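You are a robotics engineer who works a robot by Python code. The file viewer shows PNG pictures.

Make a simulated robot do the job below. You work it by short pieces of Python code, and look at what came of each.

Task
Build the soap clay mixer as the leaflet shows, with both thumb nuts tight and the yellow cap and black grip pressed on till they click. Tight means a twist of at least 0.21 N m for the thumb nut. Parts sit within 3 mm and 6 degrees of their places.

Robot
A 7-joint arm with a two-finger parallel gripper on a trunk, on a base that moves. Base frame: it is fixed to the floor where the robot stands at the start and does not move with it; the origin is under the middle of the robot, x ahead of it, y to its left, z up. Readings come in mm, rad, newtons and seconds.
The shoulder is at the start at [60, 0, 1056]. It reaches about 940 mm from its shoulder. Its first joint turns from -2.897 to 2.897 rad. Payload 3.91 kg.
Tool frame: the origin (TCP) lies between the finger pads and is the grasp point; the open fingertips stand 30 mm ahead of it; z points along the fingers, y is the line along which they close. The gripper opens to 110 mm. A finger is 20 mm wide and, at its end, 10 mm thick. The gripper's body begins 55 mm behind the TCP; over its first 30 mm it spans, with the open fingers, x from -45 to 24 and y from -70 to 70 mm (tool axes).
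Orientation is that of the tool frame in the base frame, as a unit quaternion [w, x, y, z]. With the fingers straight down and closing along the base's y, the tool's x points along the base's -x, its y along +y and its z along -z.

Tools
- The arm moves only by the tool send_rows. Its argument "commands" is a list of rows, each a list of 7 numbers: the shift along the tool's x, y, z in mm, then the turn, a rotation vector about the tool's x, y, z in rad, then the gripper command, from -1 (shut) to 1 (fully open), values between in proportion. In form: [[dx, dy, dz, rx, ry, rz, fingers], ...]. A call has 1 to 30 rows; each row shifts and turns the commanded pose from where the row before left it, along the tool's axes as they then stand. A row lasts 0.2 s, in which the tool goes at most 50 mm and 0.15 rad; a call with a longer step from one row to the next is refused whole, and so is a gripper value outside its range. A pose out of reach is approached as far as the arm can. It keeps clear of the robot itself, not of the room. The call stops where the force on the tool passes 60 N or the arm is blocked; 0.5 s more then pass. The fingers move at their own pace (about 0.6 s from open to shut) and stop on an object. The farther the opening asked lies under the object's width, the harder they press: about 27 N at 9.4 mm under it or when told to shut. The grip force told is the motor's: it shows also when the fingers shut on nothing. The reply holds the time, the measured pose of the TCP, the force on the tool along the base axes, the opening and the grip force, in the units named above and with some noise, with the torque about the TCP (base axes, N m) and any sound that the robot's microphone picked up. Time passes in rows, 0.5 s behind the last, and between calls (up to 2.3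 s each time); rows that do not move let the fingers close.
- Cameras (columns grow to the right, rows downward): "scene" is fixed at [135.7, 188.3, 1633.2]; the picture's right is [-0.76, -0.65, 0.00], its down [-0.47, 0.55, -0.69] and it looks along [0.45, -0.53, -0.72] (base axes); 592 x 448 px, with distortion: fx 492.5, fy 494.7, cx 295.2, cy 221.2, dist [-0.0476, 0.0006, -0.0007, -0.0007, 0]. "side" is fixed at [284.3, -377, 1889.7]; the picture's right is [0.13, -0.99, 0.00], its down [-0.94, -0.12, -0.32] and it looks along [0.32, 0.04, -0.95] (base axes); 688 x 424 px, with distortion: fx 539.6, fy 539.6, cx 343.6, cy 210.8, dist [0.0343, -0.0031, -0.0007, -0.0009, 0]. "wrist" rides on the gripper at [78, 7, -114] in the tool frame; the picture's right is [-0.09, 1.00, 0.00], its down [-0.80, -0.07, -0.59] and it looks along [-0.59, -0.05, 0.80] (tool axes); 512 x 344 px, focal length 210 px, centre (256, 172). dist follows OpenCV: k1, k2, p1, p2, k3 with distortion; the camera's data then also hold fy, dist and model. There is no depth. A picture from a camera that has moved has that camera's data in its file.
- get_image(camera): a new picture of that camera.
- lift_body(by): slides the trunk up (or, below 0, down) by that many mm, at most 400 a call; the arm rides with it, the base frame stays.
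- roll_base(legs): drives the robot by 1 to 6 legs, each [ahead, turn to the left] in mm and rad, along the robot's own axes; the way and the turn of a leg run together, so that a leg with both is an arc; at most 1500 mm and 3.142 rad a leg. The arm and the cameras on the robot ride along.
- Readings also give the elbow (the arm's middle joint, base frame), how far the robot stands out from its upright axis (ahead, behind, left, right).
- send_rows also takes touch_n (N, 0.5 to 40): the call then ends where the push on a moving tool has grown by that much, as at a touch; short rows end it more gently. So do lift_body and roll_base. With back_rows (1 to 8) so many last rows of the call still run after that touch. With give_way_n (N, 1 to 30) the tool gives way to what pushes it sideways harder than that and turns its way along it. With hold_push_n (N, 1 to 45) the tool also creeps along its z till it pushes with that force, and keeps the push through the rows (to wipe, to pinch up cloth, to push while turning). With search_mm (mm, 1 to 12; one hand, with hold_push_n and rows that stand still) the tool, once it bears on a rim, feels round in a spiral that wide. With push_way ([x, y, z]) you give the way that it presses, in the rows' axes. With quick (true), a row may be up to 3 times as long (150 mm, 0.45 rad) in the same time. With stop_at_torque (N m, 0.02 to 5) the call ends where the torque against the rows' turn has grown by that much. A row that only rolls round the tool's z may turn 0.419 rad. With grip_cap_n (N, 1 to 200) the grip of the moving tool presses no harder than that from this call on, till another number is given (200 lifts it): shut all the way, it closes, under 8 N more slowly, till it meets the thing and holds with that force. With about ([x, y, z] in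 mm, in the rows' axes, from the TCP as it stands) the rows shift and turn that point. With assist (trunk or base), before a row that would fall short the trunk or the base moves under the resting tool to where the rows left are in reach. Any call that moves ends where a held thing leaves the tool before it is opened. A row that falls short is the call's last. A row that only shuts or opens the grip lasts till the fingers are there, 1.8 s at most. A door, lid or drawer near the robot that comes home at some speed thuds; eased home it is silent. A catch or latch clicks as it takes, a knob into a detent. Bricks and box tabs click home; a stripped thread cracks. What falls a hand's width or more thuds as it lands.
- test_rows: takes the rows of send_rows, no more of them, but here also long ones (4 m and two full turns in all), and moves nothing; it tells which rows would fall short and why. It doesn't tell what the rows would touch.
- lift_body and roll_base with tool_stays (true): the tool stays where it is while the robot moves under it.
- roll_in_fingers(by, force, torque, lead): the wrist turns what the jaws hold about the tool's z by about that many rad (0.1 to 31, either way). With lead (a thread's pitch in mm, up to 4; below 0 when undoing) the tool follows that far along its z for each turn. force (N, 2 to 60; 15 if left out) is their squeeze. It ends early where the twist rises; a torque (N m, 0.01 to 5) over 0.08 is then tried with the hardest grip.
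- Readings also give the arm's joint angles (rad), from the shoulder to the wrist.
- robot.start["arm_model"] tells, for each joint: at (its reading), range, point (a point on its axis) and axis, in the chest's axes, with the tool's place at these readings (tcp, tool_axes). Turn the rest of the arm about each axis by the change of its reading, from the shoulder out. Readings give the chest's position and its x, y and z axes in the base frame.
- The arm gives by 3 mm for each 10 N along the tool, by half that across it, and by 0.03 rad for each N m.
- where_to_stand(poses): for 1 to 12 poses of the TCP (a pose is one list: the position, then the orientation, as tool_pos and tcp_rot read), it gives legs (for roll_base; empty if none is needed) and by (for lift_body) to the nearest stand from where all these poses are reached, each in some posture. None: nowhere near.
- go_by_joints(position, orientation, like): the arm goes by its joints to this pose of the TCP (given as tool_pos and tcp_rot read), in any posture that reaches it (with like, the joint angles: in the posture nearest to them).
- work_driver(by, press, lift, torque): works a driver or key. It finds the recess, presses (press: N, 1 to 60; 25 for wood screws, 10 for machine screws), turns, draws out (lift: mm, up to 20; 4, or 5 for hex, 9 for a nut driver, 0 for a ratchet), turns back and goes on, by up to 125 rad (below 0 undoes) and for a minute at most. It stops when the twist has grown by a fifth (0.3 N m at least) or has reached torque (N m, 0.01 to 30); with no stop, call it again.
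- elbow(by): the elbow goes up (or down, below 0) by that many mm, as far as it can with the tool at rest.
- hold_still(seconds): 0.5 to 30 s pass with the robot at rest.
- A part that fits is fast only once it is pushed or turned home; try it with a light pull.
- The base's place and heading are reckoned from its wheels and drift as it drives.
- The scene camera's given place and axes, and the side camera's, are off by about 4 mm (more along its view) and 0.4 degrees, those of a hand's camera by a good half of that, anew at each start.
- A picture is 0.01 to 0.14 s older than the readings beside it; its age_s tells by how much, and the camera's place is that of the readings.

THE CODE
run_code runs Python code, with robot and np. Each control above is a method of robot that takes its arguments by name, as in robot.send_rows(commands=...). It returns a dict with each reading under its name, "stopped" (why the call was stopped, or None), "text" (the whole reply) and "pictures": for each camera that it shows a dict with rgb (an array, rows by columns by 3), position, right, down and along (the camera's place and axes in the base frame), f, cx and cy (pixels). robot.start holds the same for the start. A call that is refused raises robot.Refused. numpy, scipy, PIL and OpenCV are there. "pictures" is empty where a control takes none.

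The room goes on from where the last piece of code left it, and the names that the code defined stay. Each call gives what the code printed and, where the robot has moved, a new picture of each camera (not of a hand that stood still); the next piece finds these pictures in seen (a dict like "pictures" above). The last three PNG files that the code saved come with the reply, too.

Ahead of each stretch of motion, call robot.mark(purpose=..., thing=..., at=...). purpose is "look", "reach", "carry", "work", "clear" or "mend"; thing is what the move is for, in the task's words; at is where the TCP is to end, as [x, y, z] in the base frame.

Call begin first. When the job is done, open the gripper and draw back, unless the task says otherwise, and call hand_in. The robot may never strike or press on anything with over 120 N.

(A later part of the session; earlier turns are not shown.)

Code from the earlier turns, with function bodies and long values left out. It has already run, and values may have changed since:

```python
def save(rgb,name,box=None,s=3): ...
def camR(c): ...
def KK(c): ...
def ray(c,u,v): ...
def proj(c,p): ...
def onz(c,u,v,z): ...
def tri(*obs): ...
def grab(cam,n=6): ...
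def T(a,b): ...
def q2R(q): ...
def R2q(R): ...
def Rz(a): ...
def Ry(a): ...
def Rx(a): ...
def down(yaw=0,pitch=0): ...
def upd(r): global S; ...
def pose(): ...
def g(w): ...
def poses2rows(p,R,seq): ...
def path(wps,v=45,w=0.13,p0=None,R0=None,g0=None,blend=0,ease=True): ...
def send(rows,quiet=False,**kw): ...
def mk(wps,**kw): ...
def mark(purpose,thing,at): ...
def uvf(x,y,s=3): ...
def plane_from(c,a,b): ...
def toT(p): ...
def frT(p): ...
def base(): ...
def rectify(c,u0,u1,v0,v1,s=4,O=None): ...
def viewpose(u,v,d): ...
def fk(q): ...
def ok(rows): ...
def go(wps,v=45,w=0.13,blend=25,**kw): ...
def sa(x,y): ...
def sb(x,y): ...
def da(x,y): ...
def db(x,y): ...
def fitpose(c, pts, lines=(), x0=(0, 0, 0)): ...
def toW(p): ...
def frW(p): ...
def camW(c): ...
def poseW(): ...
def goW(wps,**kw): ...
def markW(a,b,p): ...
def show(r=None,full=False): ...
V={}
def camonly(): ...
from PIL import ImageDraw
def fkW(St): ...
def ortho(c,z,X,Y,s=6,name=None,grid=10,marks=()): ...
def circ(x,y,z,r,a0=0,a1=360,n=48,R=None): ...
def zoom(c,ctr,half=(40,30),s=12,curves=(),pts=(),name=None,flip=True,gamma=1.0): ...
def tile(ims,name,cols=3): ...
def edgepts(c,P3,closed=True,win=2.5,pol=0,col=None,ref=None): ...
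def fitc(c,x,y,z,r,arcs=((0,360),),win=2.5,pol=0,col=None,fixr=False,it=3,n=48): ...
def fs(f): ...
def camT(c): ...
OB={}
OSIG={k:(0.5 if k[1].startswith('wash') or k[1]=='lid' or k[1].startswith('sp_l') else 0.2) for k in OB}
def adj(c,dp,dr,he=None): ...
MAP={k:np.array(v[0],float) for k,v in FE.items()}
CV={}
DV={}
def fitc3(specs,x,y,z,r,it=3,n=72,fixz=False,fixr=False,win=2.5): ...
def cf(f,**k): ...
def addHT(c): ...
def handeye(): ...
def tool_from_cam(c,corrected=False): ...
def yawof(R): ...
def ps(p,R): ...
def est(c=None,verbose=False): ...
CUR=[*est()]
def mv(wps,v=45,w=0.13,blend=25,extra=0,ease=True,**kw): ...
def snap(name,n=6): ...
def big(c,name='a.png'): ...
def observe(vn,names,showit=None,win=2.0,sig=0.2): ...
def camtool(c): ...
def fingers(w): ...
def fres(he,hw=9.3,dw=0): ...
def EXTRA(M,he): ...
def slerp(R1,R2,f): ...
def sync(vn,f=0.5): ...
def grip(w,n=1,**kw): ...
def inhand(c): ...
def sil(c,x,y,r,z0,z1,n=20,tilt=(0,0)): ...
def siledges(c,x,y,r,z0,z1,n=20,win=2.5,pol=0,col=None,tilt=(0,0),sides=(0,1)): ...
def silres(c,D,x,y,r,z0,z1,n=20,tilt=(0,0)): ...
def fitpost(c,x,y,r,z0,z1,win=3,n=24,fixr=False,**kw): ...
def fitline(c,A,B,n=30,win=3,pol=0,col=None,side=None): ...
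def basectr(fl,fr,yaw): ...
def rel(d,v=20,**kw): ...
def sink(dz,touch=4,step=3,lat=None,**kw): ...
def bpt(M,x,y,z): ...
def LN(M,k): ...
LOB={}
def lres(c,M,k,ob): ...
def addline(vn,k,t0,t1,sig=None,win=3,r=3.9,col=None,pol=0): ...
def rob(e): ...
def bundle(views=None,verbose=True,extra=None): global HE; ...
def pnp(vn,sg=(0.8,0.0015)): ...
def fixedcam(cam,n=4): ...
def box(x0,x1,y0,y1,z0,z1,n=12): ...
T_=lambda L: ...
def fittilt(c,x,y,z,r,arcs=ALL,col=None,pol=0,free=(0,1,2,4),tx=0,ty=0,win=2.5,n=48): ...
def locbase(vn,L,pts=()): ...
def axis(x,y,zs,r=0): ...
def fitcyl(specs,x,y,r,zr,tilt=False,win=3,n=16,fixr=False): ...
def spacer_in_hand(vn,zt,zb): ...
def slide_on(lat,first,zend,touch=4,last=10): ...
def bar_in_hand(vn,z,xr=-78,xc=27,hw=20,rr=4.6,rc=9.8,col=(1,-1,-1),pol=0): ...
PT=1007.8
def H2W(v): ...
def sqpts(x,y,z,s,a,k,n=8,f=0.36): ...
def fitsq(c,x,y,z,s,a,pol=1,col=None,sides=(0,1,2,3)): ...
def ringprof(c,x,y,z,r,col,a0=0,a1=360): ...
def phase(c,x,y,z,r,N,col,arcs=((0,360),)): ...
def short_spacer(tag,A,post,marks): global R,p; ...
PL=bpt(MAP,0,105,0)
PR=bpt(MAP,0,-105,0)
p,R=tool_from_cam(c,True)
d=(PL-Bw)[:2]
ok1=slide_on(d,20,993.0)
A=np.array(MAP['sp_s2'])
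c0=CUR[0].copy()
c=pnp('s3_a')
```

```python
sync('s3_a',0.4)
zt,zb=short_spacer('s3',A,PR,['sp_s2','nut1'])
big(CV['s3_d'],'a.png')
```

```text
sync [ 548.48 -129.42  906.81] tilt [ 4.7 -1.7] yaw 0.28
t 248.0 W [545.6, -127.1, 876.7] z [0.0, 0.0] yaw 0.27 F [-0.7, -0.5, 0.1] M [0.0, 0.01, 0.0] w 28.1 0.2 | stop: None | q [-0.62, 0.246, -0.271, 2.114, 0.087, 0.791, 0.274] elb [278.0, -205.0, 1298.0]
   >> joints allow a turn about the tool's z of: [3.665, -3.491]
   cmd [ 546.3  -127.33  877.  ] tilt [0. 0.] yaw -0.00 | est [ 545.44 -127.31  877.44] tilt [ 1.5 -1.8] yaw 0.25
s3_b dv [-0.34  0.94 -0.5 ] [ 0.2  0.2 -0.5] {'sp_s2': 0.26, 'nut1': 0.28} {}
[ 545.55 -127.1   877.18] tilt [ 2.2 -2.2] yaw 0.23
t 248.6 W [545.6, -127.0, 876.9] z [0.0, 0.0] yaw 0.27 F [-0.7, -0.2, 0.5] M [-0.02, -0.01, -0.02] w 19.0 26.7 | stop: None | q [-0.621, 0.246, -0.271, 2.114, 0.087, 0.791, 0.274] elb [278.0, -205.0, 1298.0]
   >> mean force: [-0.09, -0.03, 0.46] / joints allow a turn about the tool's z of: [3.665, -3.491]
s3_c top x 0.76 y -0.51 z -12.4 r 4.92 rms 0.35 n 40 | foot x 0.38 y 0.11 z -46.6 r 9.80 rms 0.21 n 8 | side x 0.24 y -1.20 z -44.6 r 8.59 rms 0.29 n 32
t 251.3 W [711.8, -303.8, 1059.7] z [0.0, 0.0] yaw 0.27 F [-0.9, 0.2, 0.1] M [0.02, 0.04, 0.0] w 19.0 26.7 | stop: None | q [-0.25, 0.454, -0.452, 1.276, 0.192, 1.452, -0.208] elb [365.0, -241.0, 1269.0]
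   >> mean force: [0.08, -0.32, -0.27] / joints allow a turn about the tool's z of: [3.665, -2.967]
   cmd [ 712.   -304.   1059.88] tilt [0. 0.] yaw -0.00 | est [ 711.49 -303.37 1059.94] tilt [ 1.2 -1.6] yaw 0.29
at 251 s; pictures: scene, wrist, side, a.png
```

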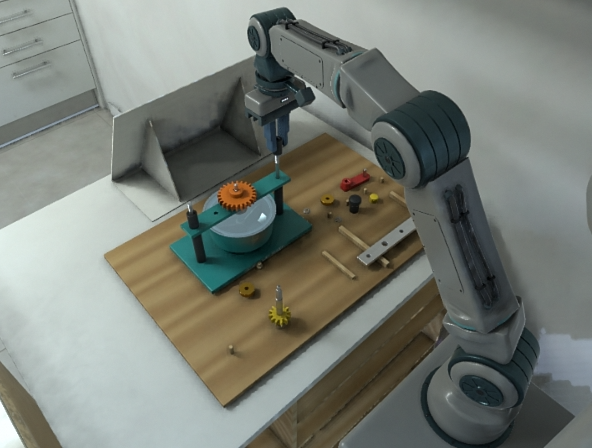

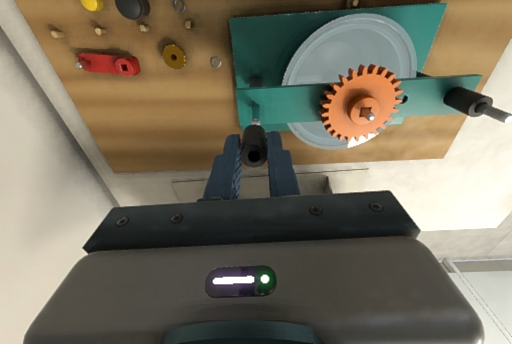

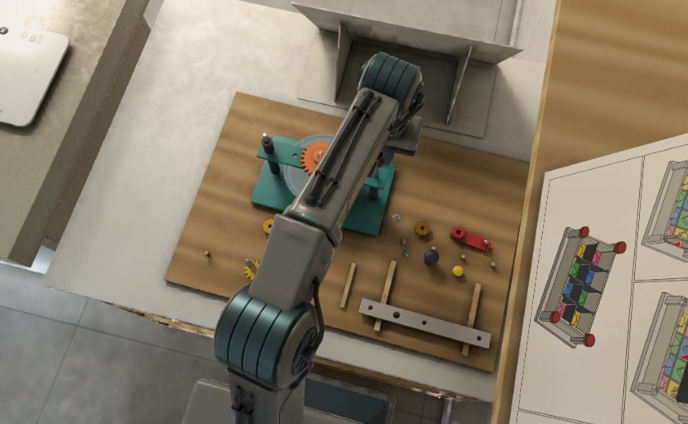

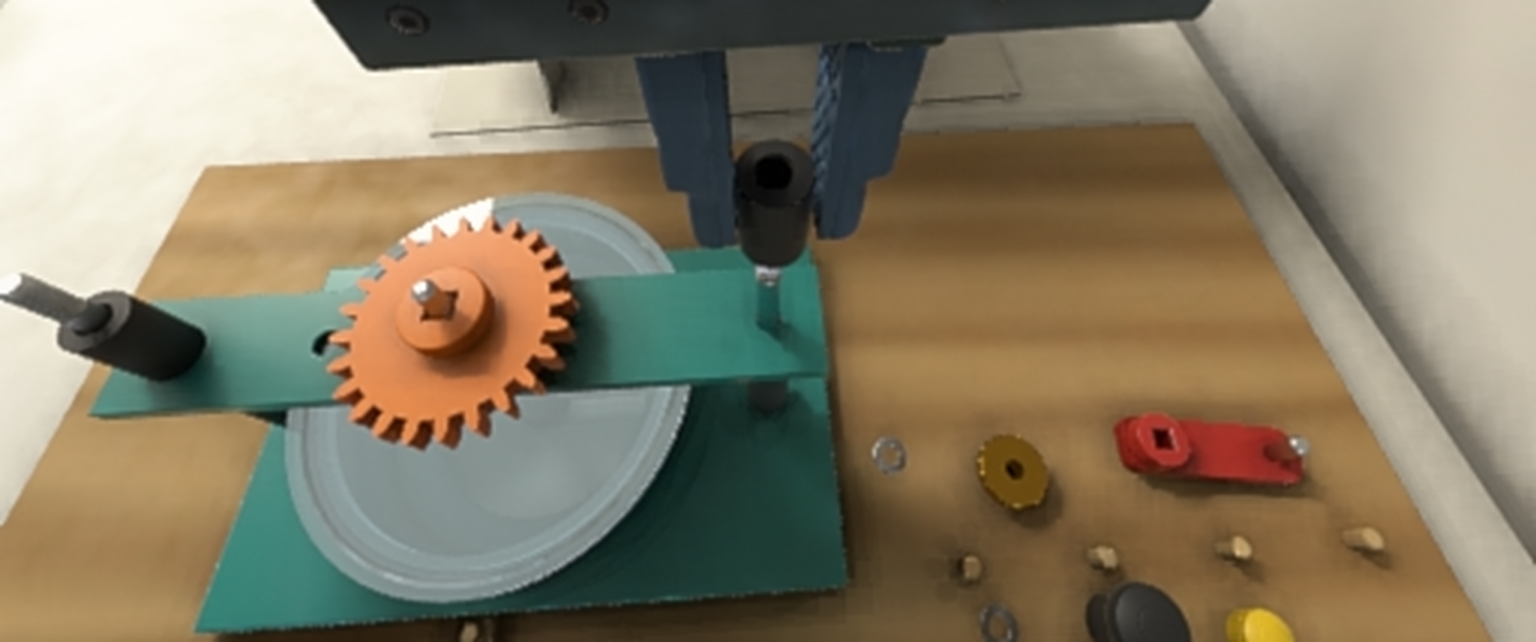

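```python
c,cvs=locbase('s3_d',[('pL',990,1004),('pR',952,985),('eN',.02,.97),('eR',.03,.3)],['nut2','wash1'])
p,R=tool_from_cam(c,True)
top,foot=spacer_in_hand('s3_d',zt,zb)
print(H2W(top),H2W(foot),PR)
zoom(c,(256,135),(30,40),12,curves=[circ(PR[0],PR[1],PT,3.9,0,360,24),cvs[1]],name='a.png',gamma=0.7)
zoom(c,(480,105),(35,25),12,curves=[cvs[0],circ(PL[0],PL[1],980.8,9.8,0,360,40),circ(PL[0],PL[1],PT,3.9,0,360,24)],name='b.png',gamma=0.7)
```

```text
s3_d dv [ 0.09 -1.12  0.05] [-0.4  0.  -0.4] {'nut2': 0.06, 'wash1': 0.74} {'pL': 0.01, 'pR': 0.13, 'eN': 0.13, 'eR': 0.51}
tool [ 711.55 -304.5  1060.23] tilt [ 2.2 -2.5] yaw 0.22
s3_d top x 0.56 y 0.08 z -12.4 r 4.76 rms 0.35 n 48 | foot x 0.93 y -0.28 z -46.6 r 9.80 rms 0.15 n 18 | side x 0.95 y 0.14 z -44.6 r 9.94 rms 0.16 n 46
[ 712.135 -304.447 1047.853] [ 712.585 -304.472 1013.654] [ 712.003 -304.002  845.058]
at 251 s; pictures: a.png, b.png
```

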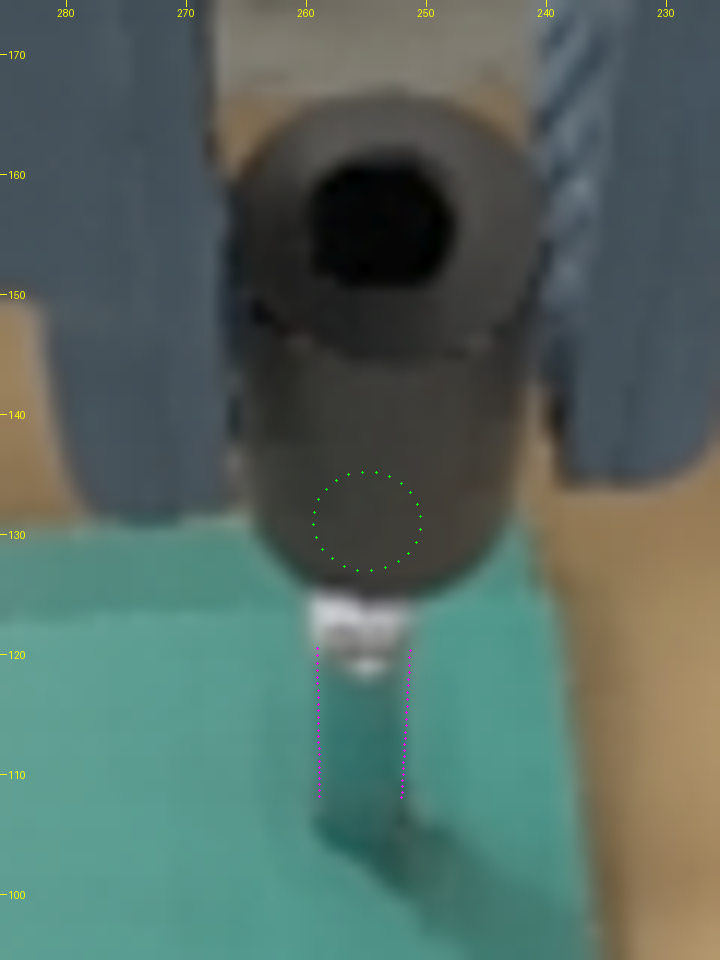

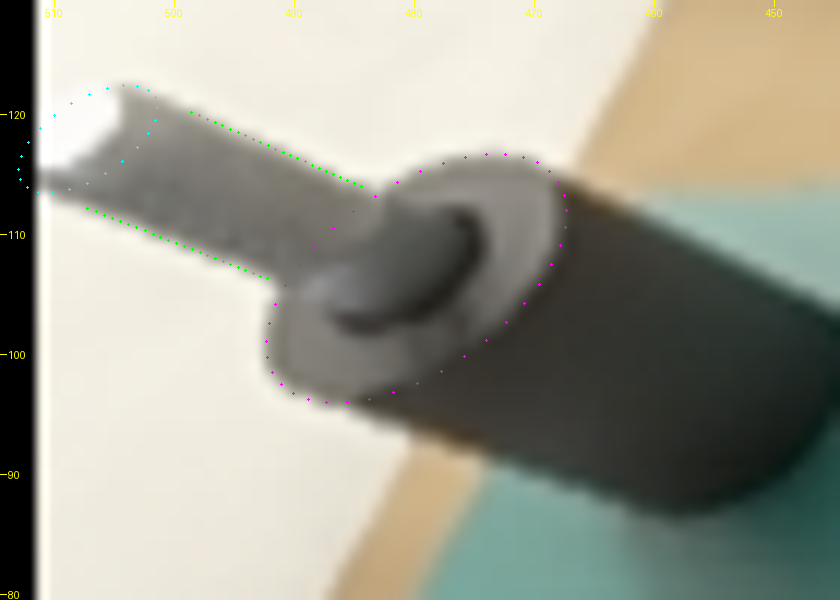

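```python
d=PR[:2]-H2W(foot)[:2]; CUR[0]=p.copy(); ok1=slide_on(d,20,993.1); print(ok1); snap('s3_e',5)
big(CV['s3_e'],'a.png')
```

```text
t 253.3 W [712.4, -303.1, 1042.1] z [0.0, 0.0] yaw 0.27 F [-0.1, 0.2, 0.4] M [-0.03, -0.01, -0.02] w 19.0 27.2 | stop: None | q [-0.255, 0.456, -0.449, 1.326, 0.194, 1.4, -0.208] elb [366.0, -240.0, 1268.0]
   >> joints allow a turn about the tool's z of: [3.665, -2.967]
   cmd [ 710.97 -304.03 1040.23] tilt [0. 0.] yaw -0.00 | est [ 711.92 -302.46 1041.46] tilt [ 1.6 -1.3] yaw 0.31
t 254.3 W [712.0, -302.9, 1002.1] z [0.0, 0.0] yaw 0.27 F [-0.4, -1.1, -0.8] M [-0.02, -0.02, -0.04] w 19.0 27.4 | stop: None | q [-0.257, 0.471, -0.438, 1.415, 0.199, 1.299, -0.215] elb [370.0, -239.0, 1265.0]
   >> joints allow a turn about the tool's z of: [3.84, -2.967]
   cmd [ 710.97 -304.03 1001.87] tilt [0. 0.] yaw -0.00 | est [ 711.52 -302.55 1001.9 ] tilt [ 0.5 -1.8] yaw 0.26
t 256.0 W [711.3, -303.7, 993.1] z [0.0, 0.0] yaw 0.27 F [0.2, 0.9, 0.6] M [-0.02, -0.01, 0.01] w 19.0 27.2 | stop: stopped in row 6: the force on the tool changed by as much as was asked; the commanded pose now lies on the row's line, as far along as the tool got | q [-0.255, 0.475, -0.433, 1.435, 0.201, 1.274, -0.216] elb [372.0, -237.0, 1262.0]
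   >> joints allow a turn about the tool's z of: [3.84, -2.967] / stopped in row 6: the force on the tool changed by as much as was asked; the commanded pose now lies on the row's line, as far along as the tool got
   cmd [ 710.97 -304.03  987.87] tilt [0. 0.] yaw -0.00 | est [ 711.29 -303.06  993.22] tilt [ 1.5 -1.3] yaw 0.26
True
at 256 s; pictures: scene, wrist, side, a.png
```

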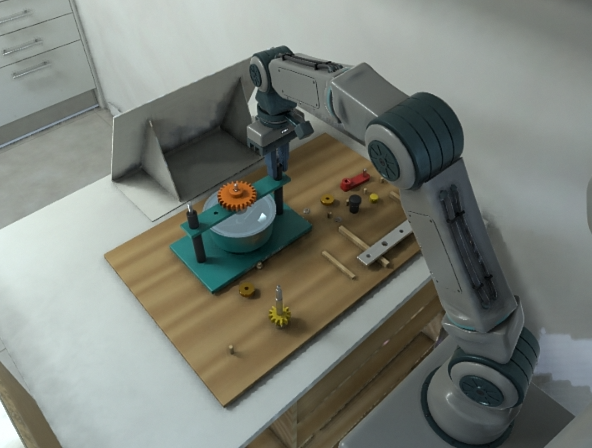

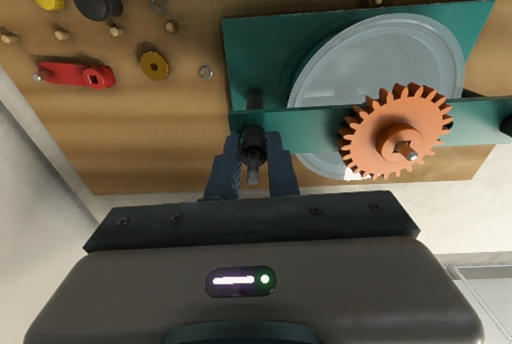

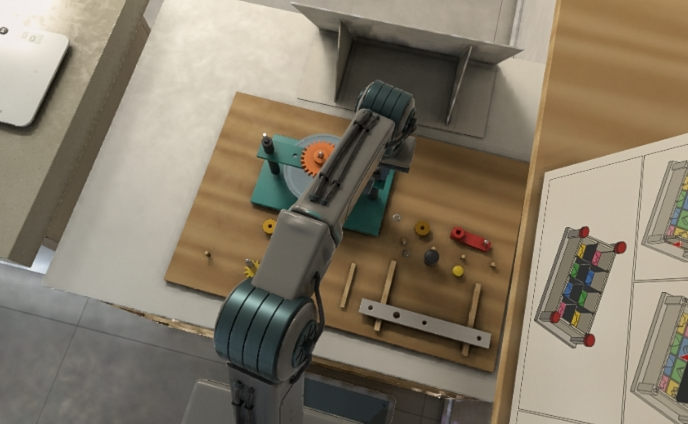

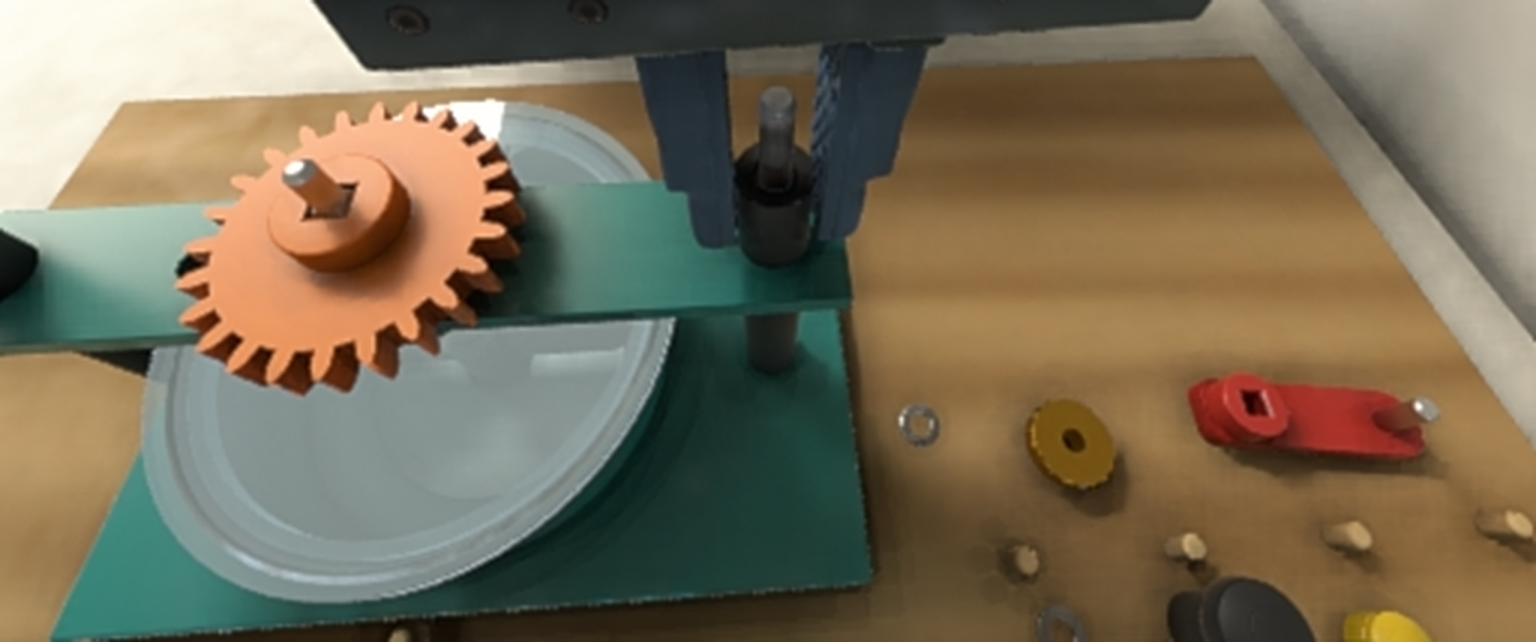

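```python
ims=[]
for vn in CV:
    c=CV[vn]
    if vn[:2] in ('sc','sd'): continue
    uv=proj(c,[[500,-118,850],[500,-118,948]]); 
    dz=((np.array([500,-118,900])-c['position'])@c['along'])
    if dz>20 and (uv[:,0]>5).all() and (uv[:,0]<507).all() and (uv[:,1]>5).all() and (uv[:,1]<215).all():
        print(vn,uv.round(0).tolist(),c['position'].round(0), vn in DV)
        m=uv.mean(0); h=int(max(25,np.abs(uv-m).max()+22)); I=zoom(c,m,(h,h),max(1,380//(2*h))); ImageDraw.Draw(I).text((40,I.height-15),vn,fill=(255,255,255)); ims.append(I)
tile(ims,'a.png',4)
```

```text
bowl_a [[349.0, 34.0], [397.0, 44.0]] [ 474. -218. 1125.] True
pad_a [[169.0, 97.0], [131.0, 132.0]] [ 431.   -3. 1112.] True
pad_b [[155.0, 107.0], [102.0, 155.0]] [ 433.   -2. 1073.] True
pad_c [[156.0, 107.0], [103.0, 156.0]] [ 432.   -2. 1074.] True
teal_d [[392.0, 140.0], [432.0, 176.0]] [ 702. -306. 1160.] True
s3_a [[264.0, 67.0], [271.0, 121.0]] [ 468. -120. 1022.] True
s3_b [[262.0, 82.0], [268.0, 176.0]] [ 465. -118.  992.] True
s3_c [[263.0, 81.0], [271.0, 173.0]] [ 466. -119.  993.] False
at 256 s; pictures: a.png
```

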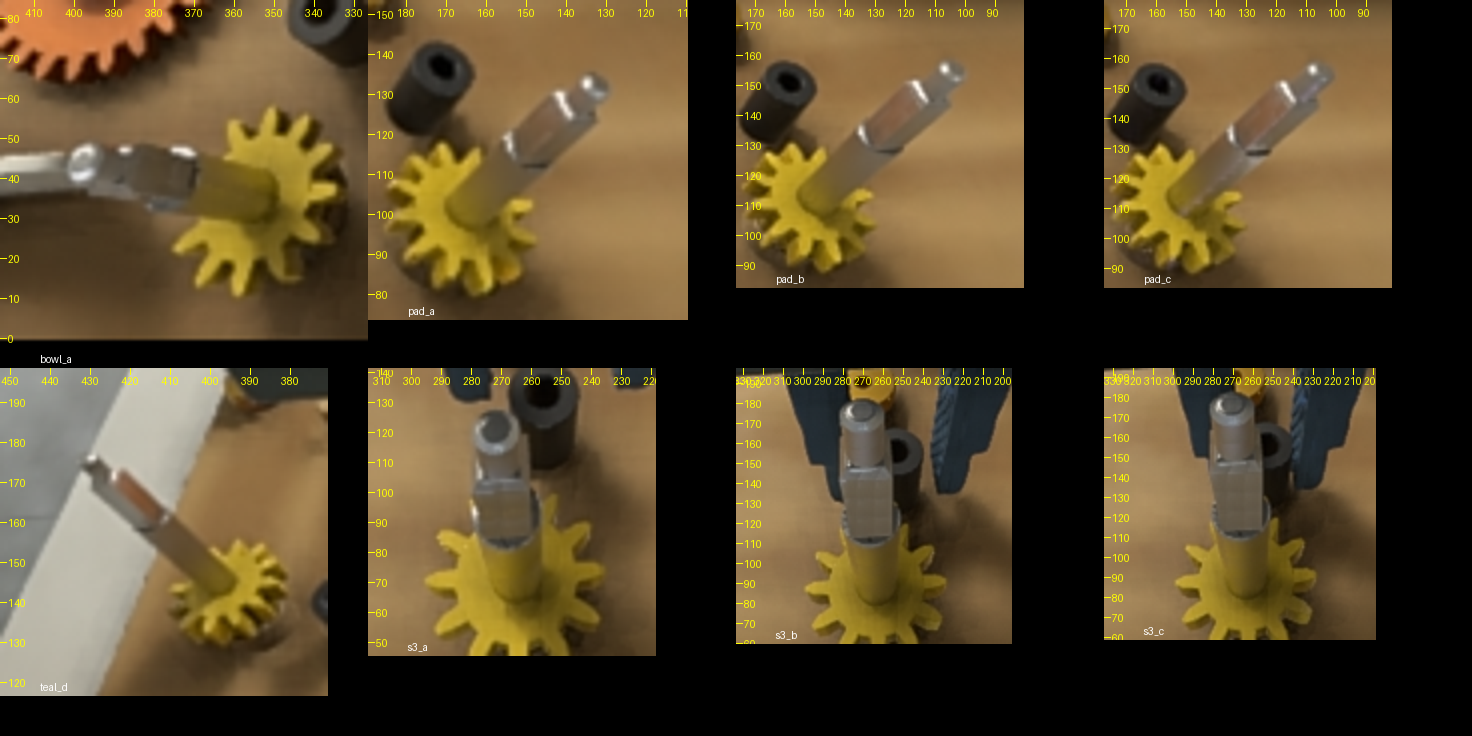

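```python
I1=zoom(CV['s3_b'],(265,122),(40,70),7); I2=zoom(CV['s3_c'],(265,122),(40,70),7); tile([I1,I2],'a.png',2)
zoom(CV['pad_b'],(133,125),(45,42),12,name='b.png')
zoom(CV['teal_d'],(407,153),(32,30),16,name='c.png')
```

```text
at 256 s; pictures: a.png, b.png, c.png
```

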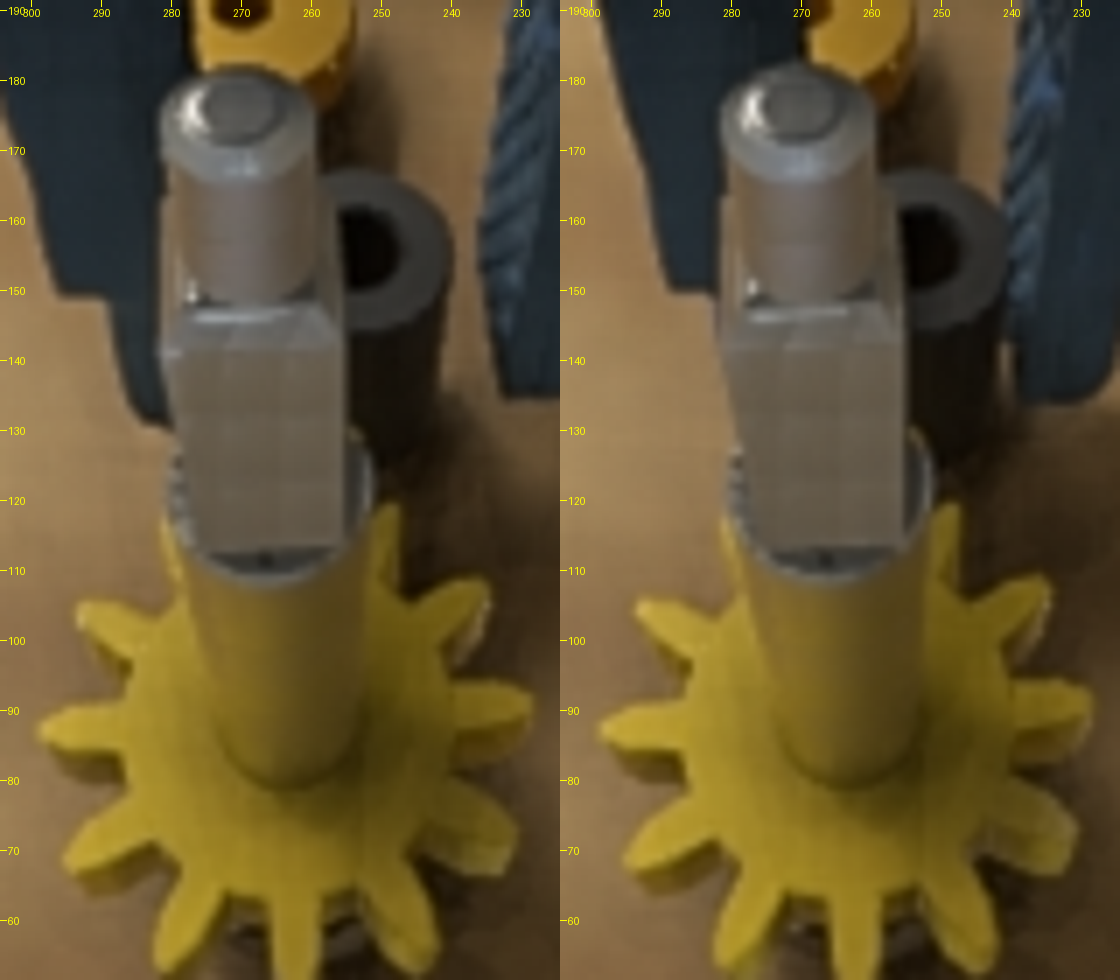

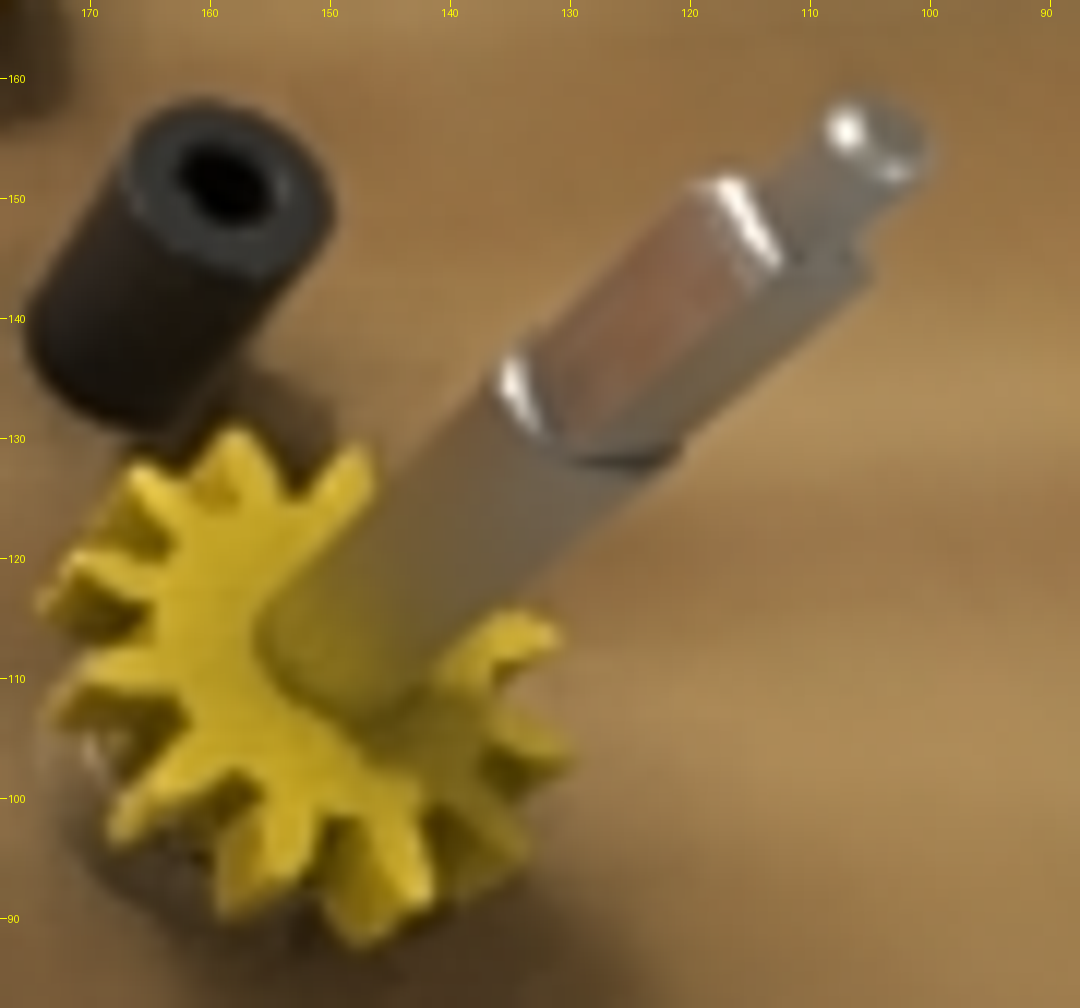

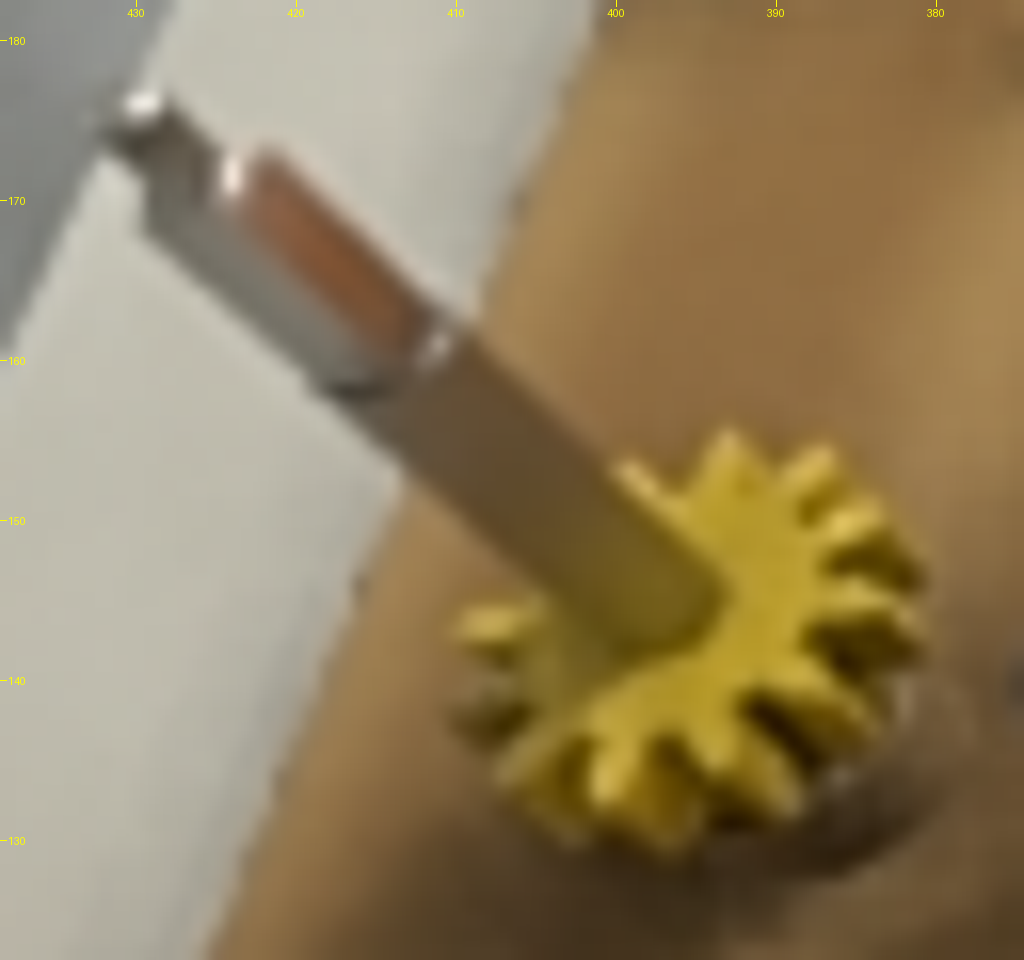

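```python
print('tip',tri((CV['s3_b'],270,176),(CV['s3_a'],272,122),(CV['pad_b'],104.3,155),(CV['teal_d'],430.3,175)))
P_,rms,cv=fitcyl([(CV['s3_a'],880,905),(CV['s3_b'],880,905),(CV['pad_b'],885,905),(CV['teal_d'],890,908),(CV['bowl_a'],880,900)],500,-118,6,890); print(P_,rms)
def gear_mask_fit(views,x,y,z,ph,N=12,ro=21,rr=14.25):
    pass
x,y=P_[:2]
for z in (866,868,870,872,874):
    o=[]
    for vn in ('s3_a','s3_b','bowl_a'):
        o.append(np.round(phase(CV[vn],x,y,z,17.5,12,(1,1,-2),arcs=((60,300),) if vn[0]=='s' else ((150,390),)),2))
    print(z,o)
f=fitc3([(CV['s3_b'],((110,250),),0),(CV['s3_a'],((110,250),),0),(CV['pad_b'],((60,190),),0),(CV['teal_d'],((260,370),),0)],x,y,868,6,fixr=True); print('shaft foot',fs(f))
tile([ortho(CV[v],z,(x-25,x+25),(y-25,y+25),7,marks=[(x,y,21),(x,y,6)]) for z in (866,870) for v in ('s3_a','s3_b','pad_b','bowl_a')],'a.png',4)
```

```text
tip (array([ 501.006, -117.772,  946.298]), [0.5, 0.4, 0.3, 0.7])
[ 500.403 -117.448    5.83     0.       0.   ] 0.2830708763007456
866 [array([-1.44, 40.37]), array([-2.12, 32.97]), array([-1.1 , 31.77])]
868 [array([-1.22, 38.  ]), array([-1.82, 28.55]), array([-1.55, 25.65])]
870 [array([-0.98, 33.95]), array([-1.43, 22.03]), array([-2.37, 15.62])]
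872 [array([-0.68, 28.45]), array([-0.7 , 14.04]), array([-6.75,  4.91])]
874 [array([-0.3 , 21.85]), array([1.63, 6.46]), array([-14.29,  10.9 ])]
shaft foot x 500.38 y -117.37 z 865.3 r 6.00 rms 0.26 n 100
at 256 s; pictures: a.png
```

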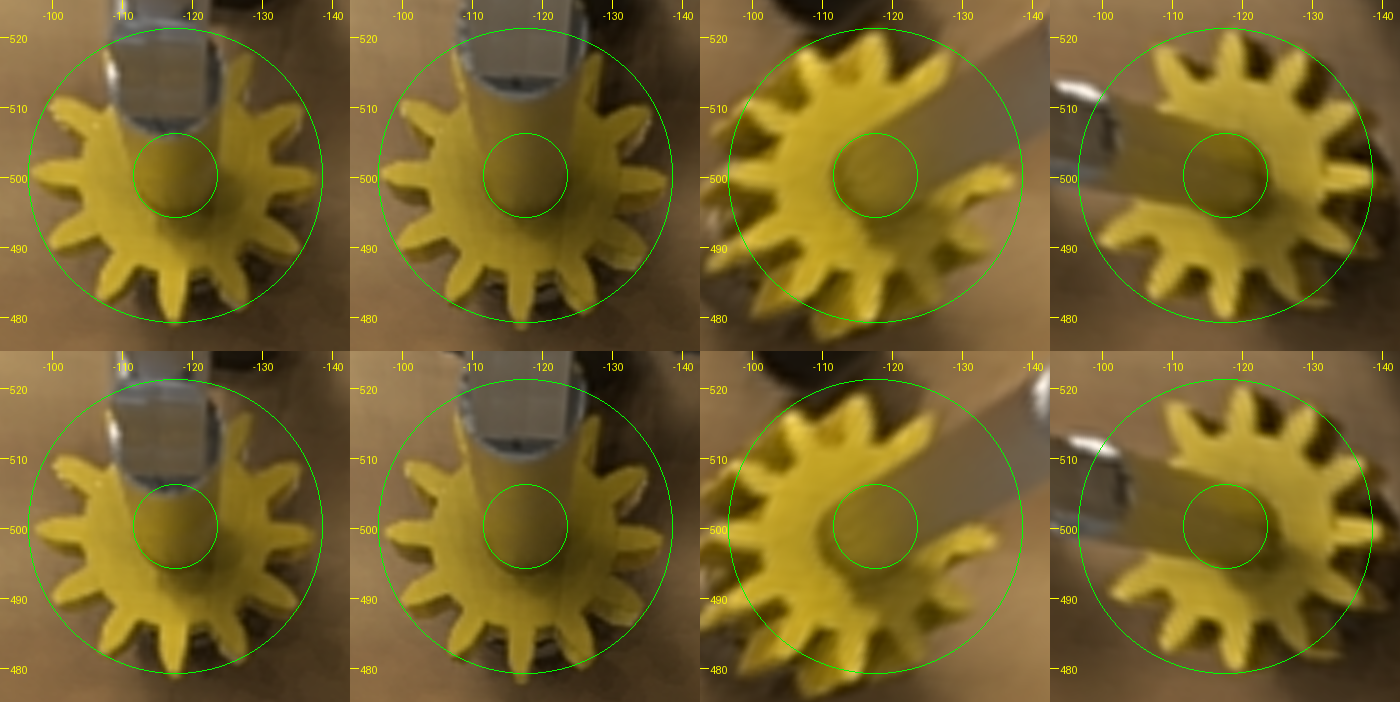

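```python
c,cvs=locbase('s3_e',[('eN',.02,.97),('eR',.03,.3)],['nut2','wash1'])
c,cvs=locbase('ss_e',[('eN',.02,.97),('eL',.03,.35)],['tP2'])
for vn in ('ss_d','ss_e','s3_d','s3_e'):
    c=CV[vn]; f=fitc(c,715.1,-199,976.4,14,arcs=((0,360),),win=2.5)
    print(vn,fs(f),np.round(phase(c,f['x'],f['y'],966.3,36,24,(2,-1,-1),arcs=((-70,70),)),2),np.round(phase(c,f['x'],f['y'],966.3,36,24,(2,-1,-1)),2))
tile([ortho(CV[v],966.3,(670,760),(-244,-134),5,marks=[(715.1,-199,39),(716.6,-145.45,21)]) for v in ('ss_d','ss_e','s3_d','s3_e')],'a.png',2)
x,y=500.45,-117.45
for z0 in (912,):
    f=fitc3([(CV['s3_b'],((100,260),),0),(CV['s3_a'],((100,260),),0)],x,y,z0,6,fixr=True); print('shoulder',fs(f))
cvs=[circ(x,y,z,6,0,360,30) for z in (914,)]+[np.concatenate([sqpts(x+.2,y-.1,z,8.4,-1.5,k,8,.5) for k in range(4)]) for z in (914,935)]+[circ(x+.4,y-.2,945.3,3.5,0,360,20)]
tile([zoom(CV['s3_b'],(265,142),(25,45),9,curves=cvs),zoom(CV['pad_b'],(120,140),(25,25),16,curves=cvs)],'b.png',2)
```

```text
s3_e dv [-0.37  0.85  0.24] [ 0.6  0.3 -0.6] {'nut2': 0.11, 'wash1': 0.24} {'eN': 0.09, 'eR': 0.44}
tool [ 711.32 -303.21  993.66] tilt [ 2.8 -1.9] yaw 0.25
ss_e dv [-0.13 -0.99  1.11] [-0.1 -0.3 -0.3] {'tP2': 0.17} {'eN': 0.06, 'eL': 0.6}
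tool [718.63 -94.42 992.57] tilt [-5.   4.8] yaw -0.21
ss_d x 715.16 y -197.81 z 976.4 r 13.92 rms 0.13 n 45 [ 5.9  43.26] [ 6.12 44.58]
ss_e x 714.93 y -198.26 z 976.4 r 13.87 rms 0.17 n 45 [ 5.84 40.92] [ 6.06 44.79]
s3_d x 714.82 y -197.98 z 976.4 r 13.17 rms 0.18 n 47 [ 6.23 34.15] [ 6.12 37.47]
s3_e x 715.09 y -197.29 z 976.4 r 13.35 rms 0.35 n 41 [ 5.99 19.21] [ 6.18 28.89]
shoulder x 500.80 y -117.27 z 913.1 r 6.00 rms 0.49 n 58
at 256 s; pictures: a.png, b.png
```

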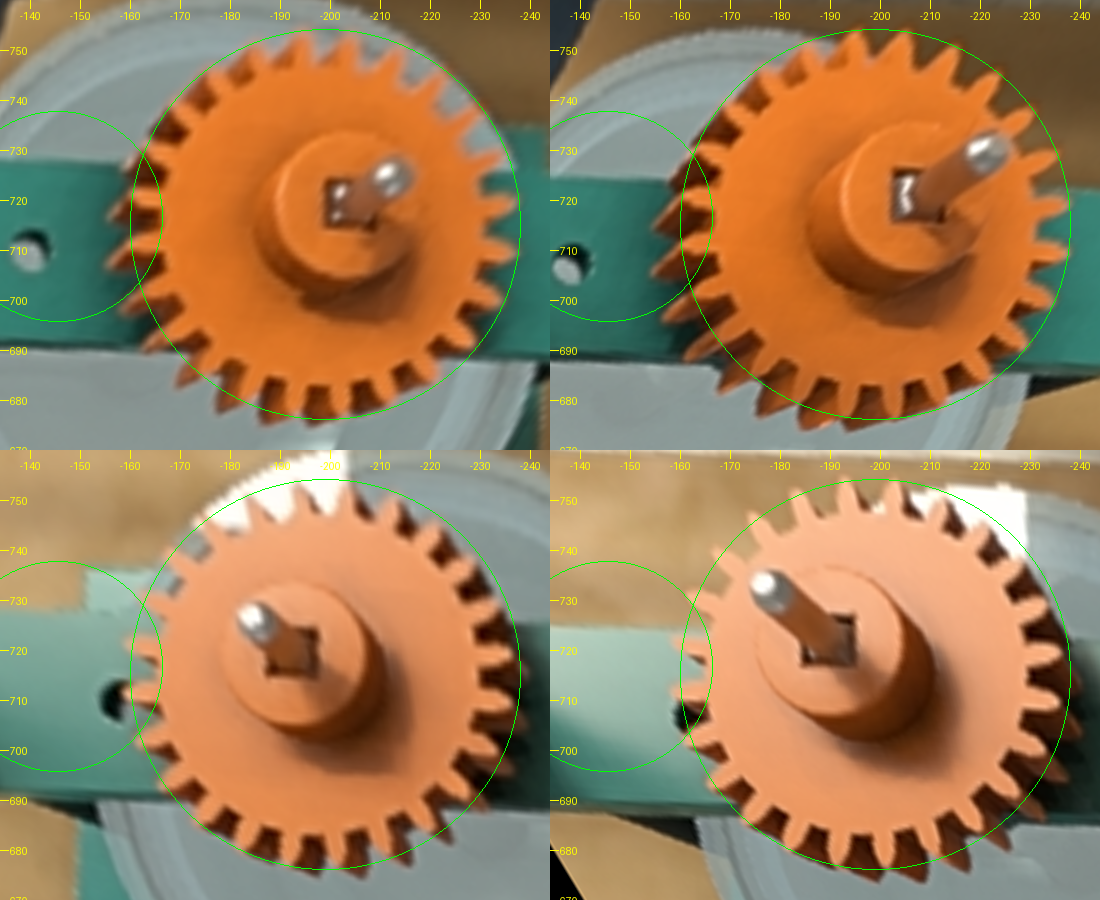

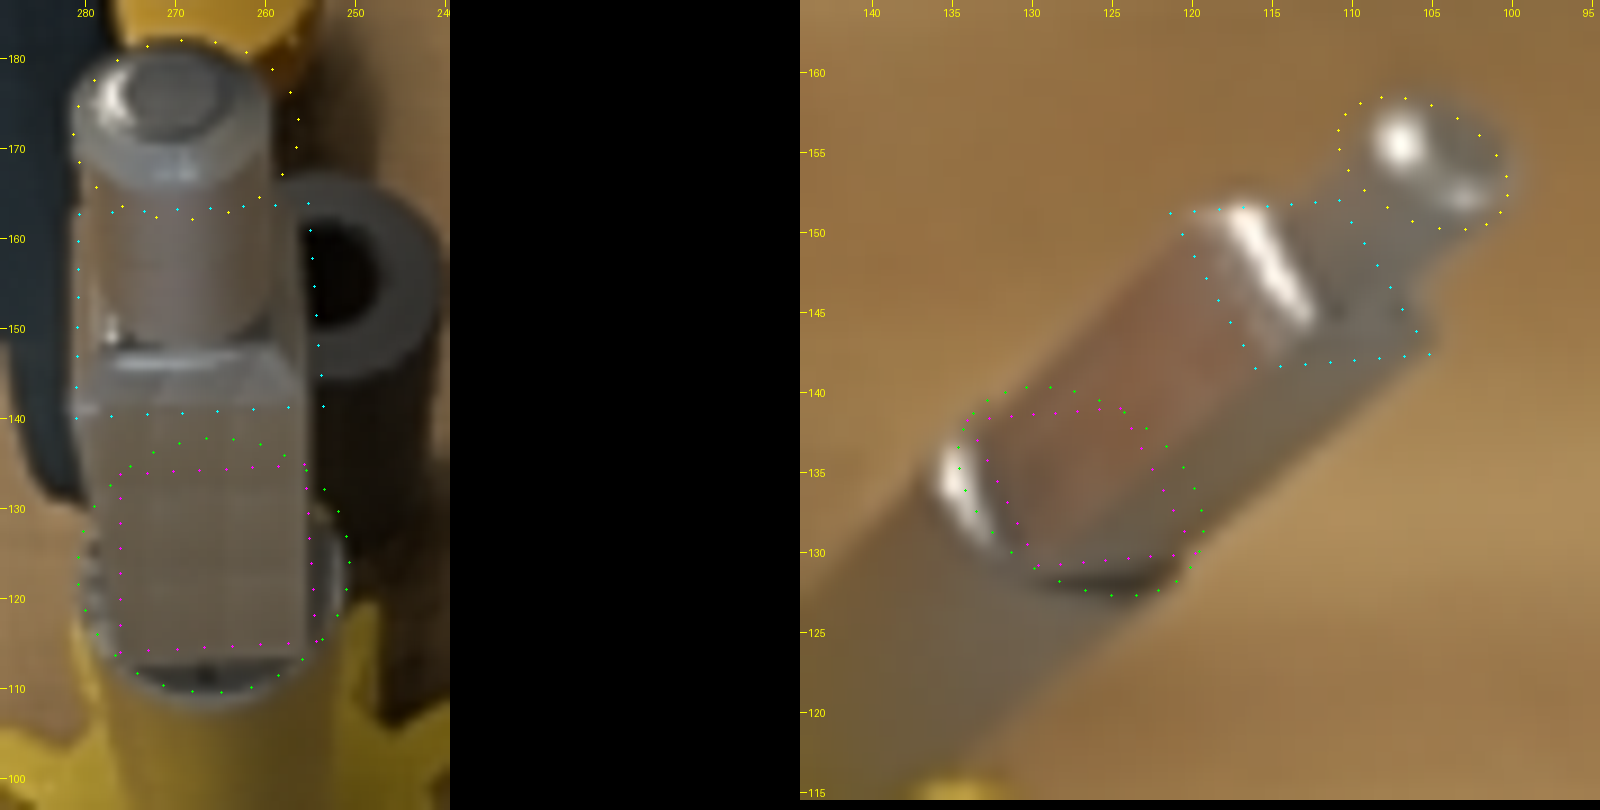

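```python
markW('clear','short spacer',[PR[0],PR[1],1046])
grip(30,1)
A=np.array([500.8,-117.4]); Rp=down(-1.5)
markW('reach','yellow pinion',[A[0],A[1],947])
c0=CUR[0].copy()
mv([([c0[0],c0[1],1050],down(0),g(30)),([640,-245,1055],down(-0.5),g(28)),([A[0]+10,A[1]-8,1012],Rp,g(24)),([A[0],A[1],990],Rp,g(24)),([A[0],A[1],966],Rp,g(24))],v=42,blend=14,extra=2)
snap('pi_a',5); big(CV['pi_a'],'a.png')
```

```text
t 257.0 W [711.3, -303.6, 992.9] z [0.0, 0.0] yaw 0.27 F [-0.3, -0.3, 0.4] M [-0.0, -0.04, -0.01] w 30.4 0.0 | stop: None | q [-0.255, 0.475, -0.433, 1.435, 0.201, 1.274, -0.216] elb [372.0, -237.0, 1262.0]
   >> mean force: [-0.02, 0.15, 0.22] / joints allow a turn about the tool's z of: [3.84, -2.967]
t 259.5 W [499.6, -117.4, 965.9] z [0.0, 0.0] yaw -1.56 F [0.4, -0.2, 0.1] M [-0.01, 0.0, 0.01] w 23.9 0.1 | stop: None | q [-0.667, 0.021, -0.223, 2.098, 0.007, 1.021, 0.452] elb [209.0, -250.0, 1320.0]
   >> mean force: [0.19, 0.1, -0.75] / joints allow a turn about the tool's z of: [2.443, -3.316]
   cmd [ 500.8 -117.4  966. ] tilt [0. 0.] yaw -1.50 | est [ 500.29 -116.91  966.33] tilt [1. 2.] yaw -1.61
at 260 s; pictures: scene, wrist, side, a.png
```

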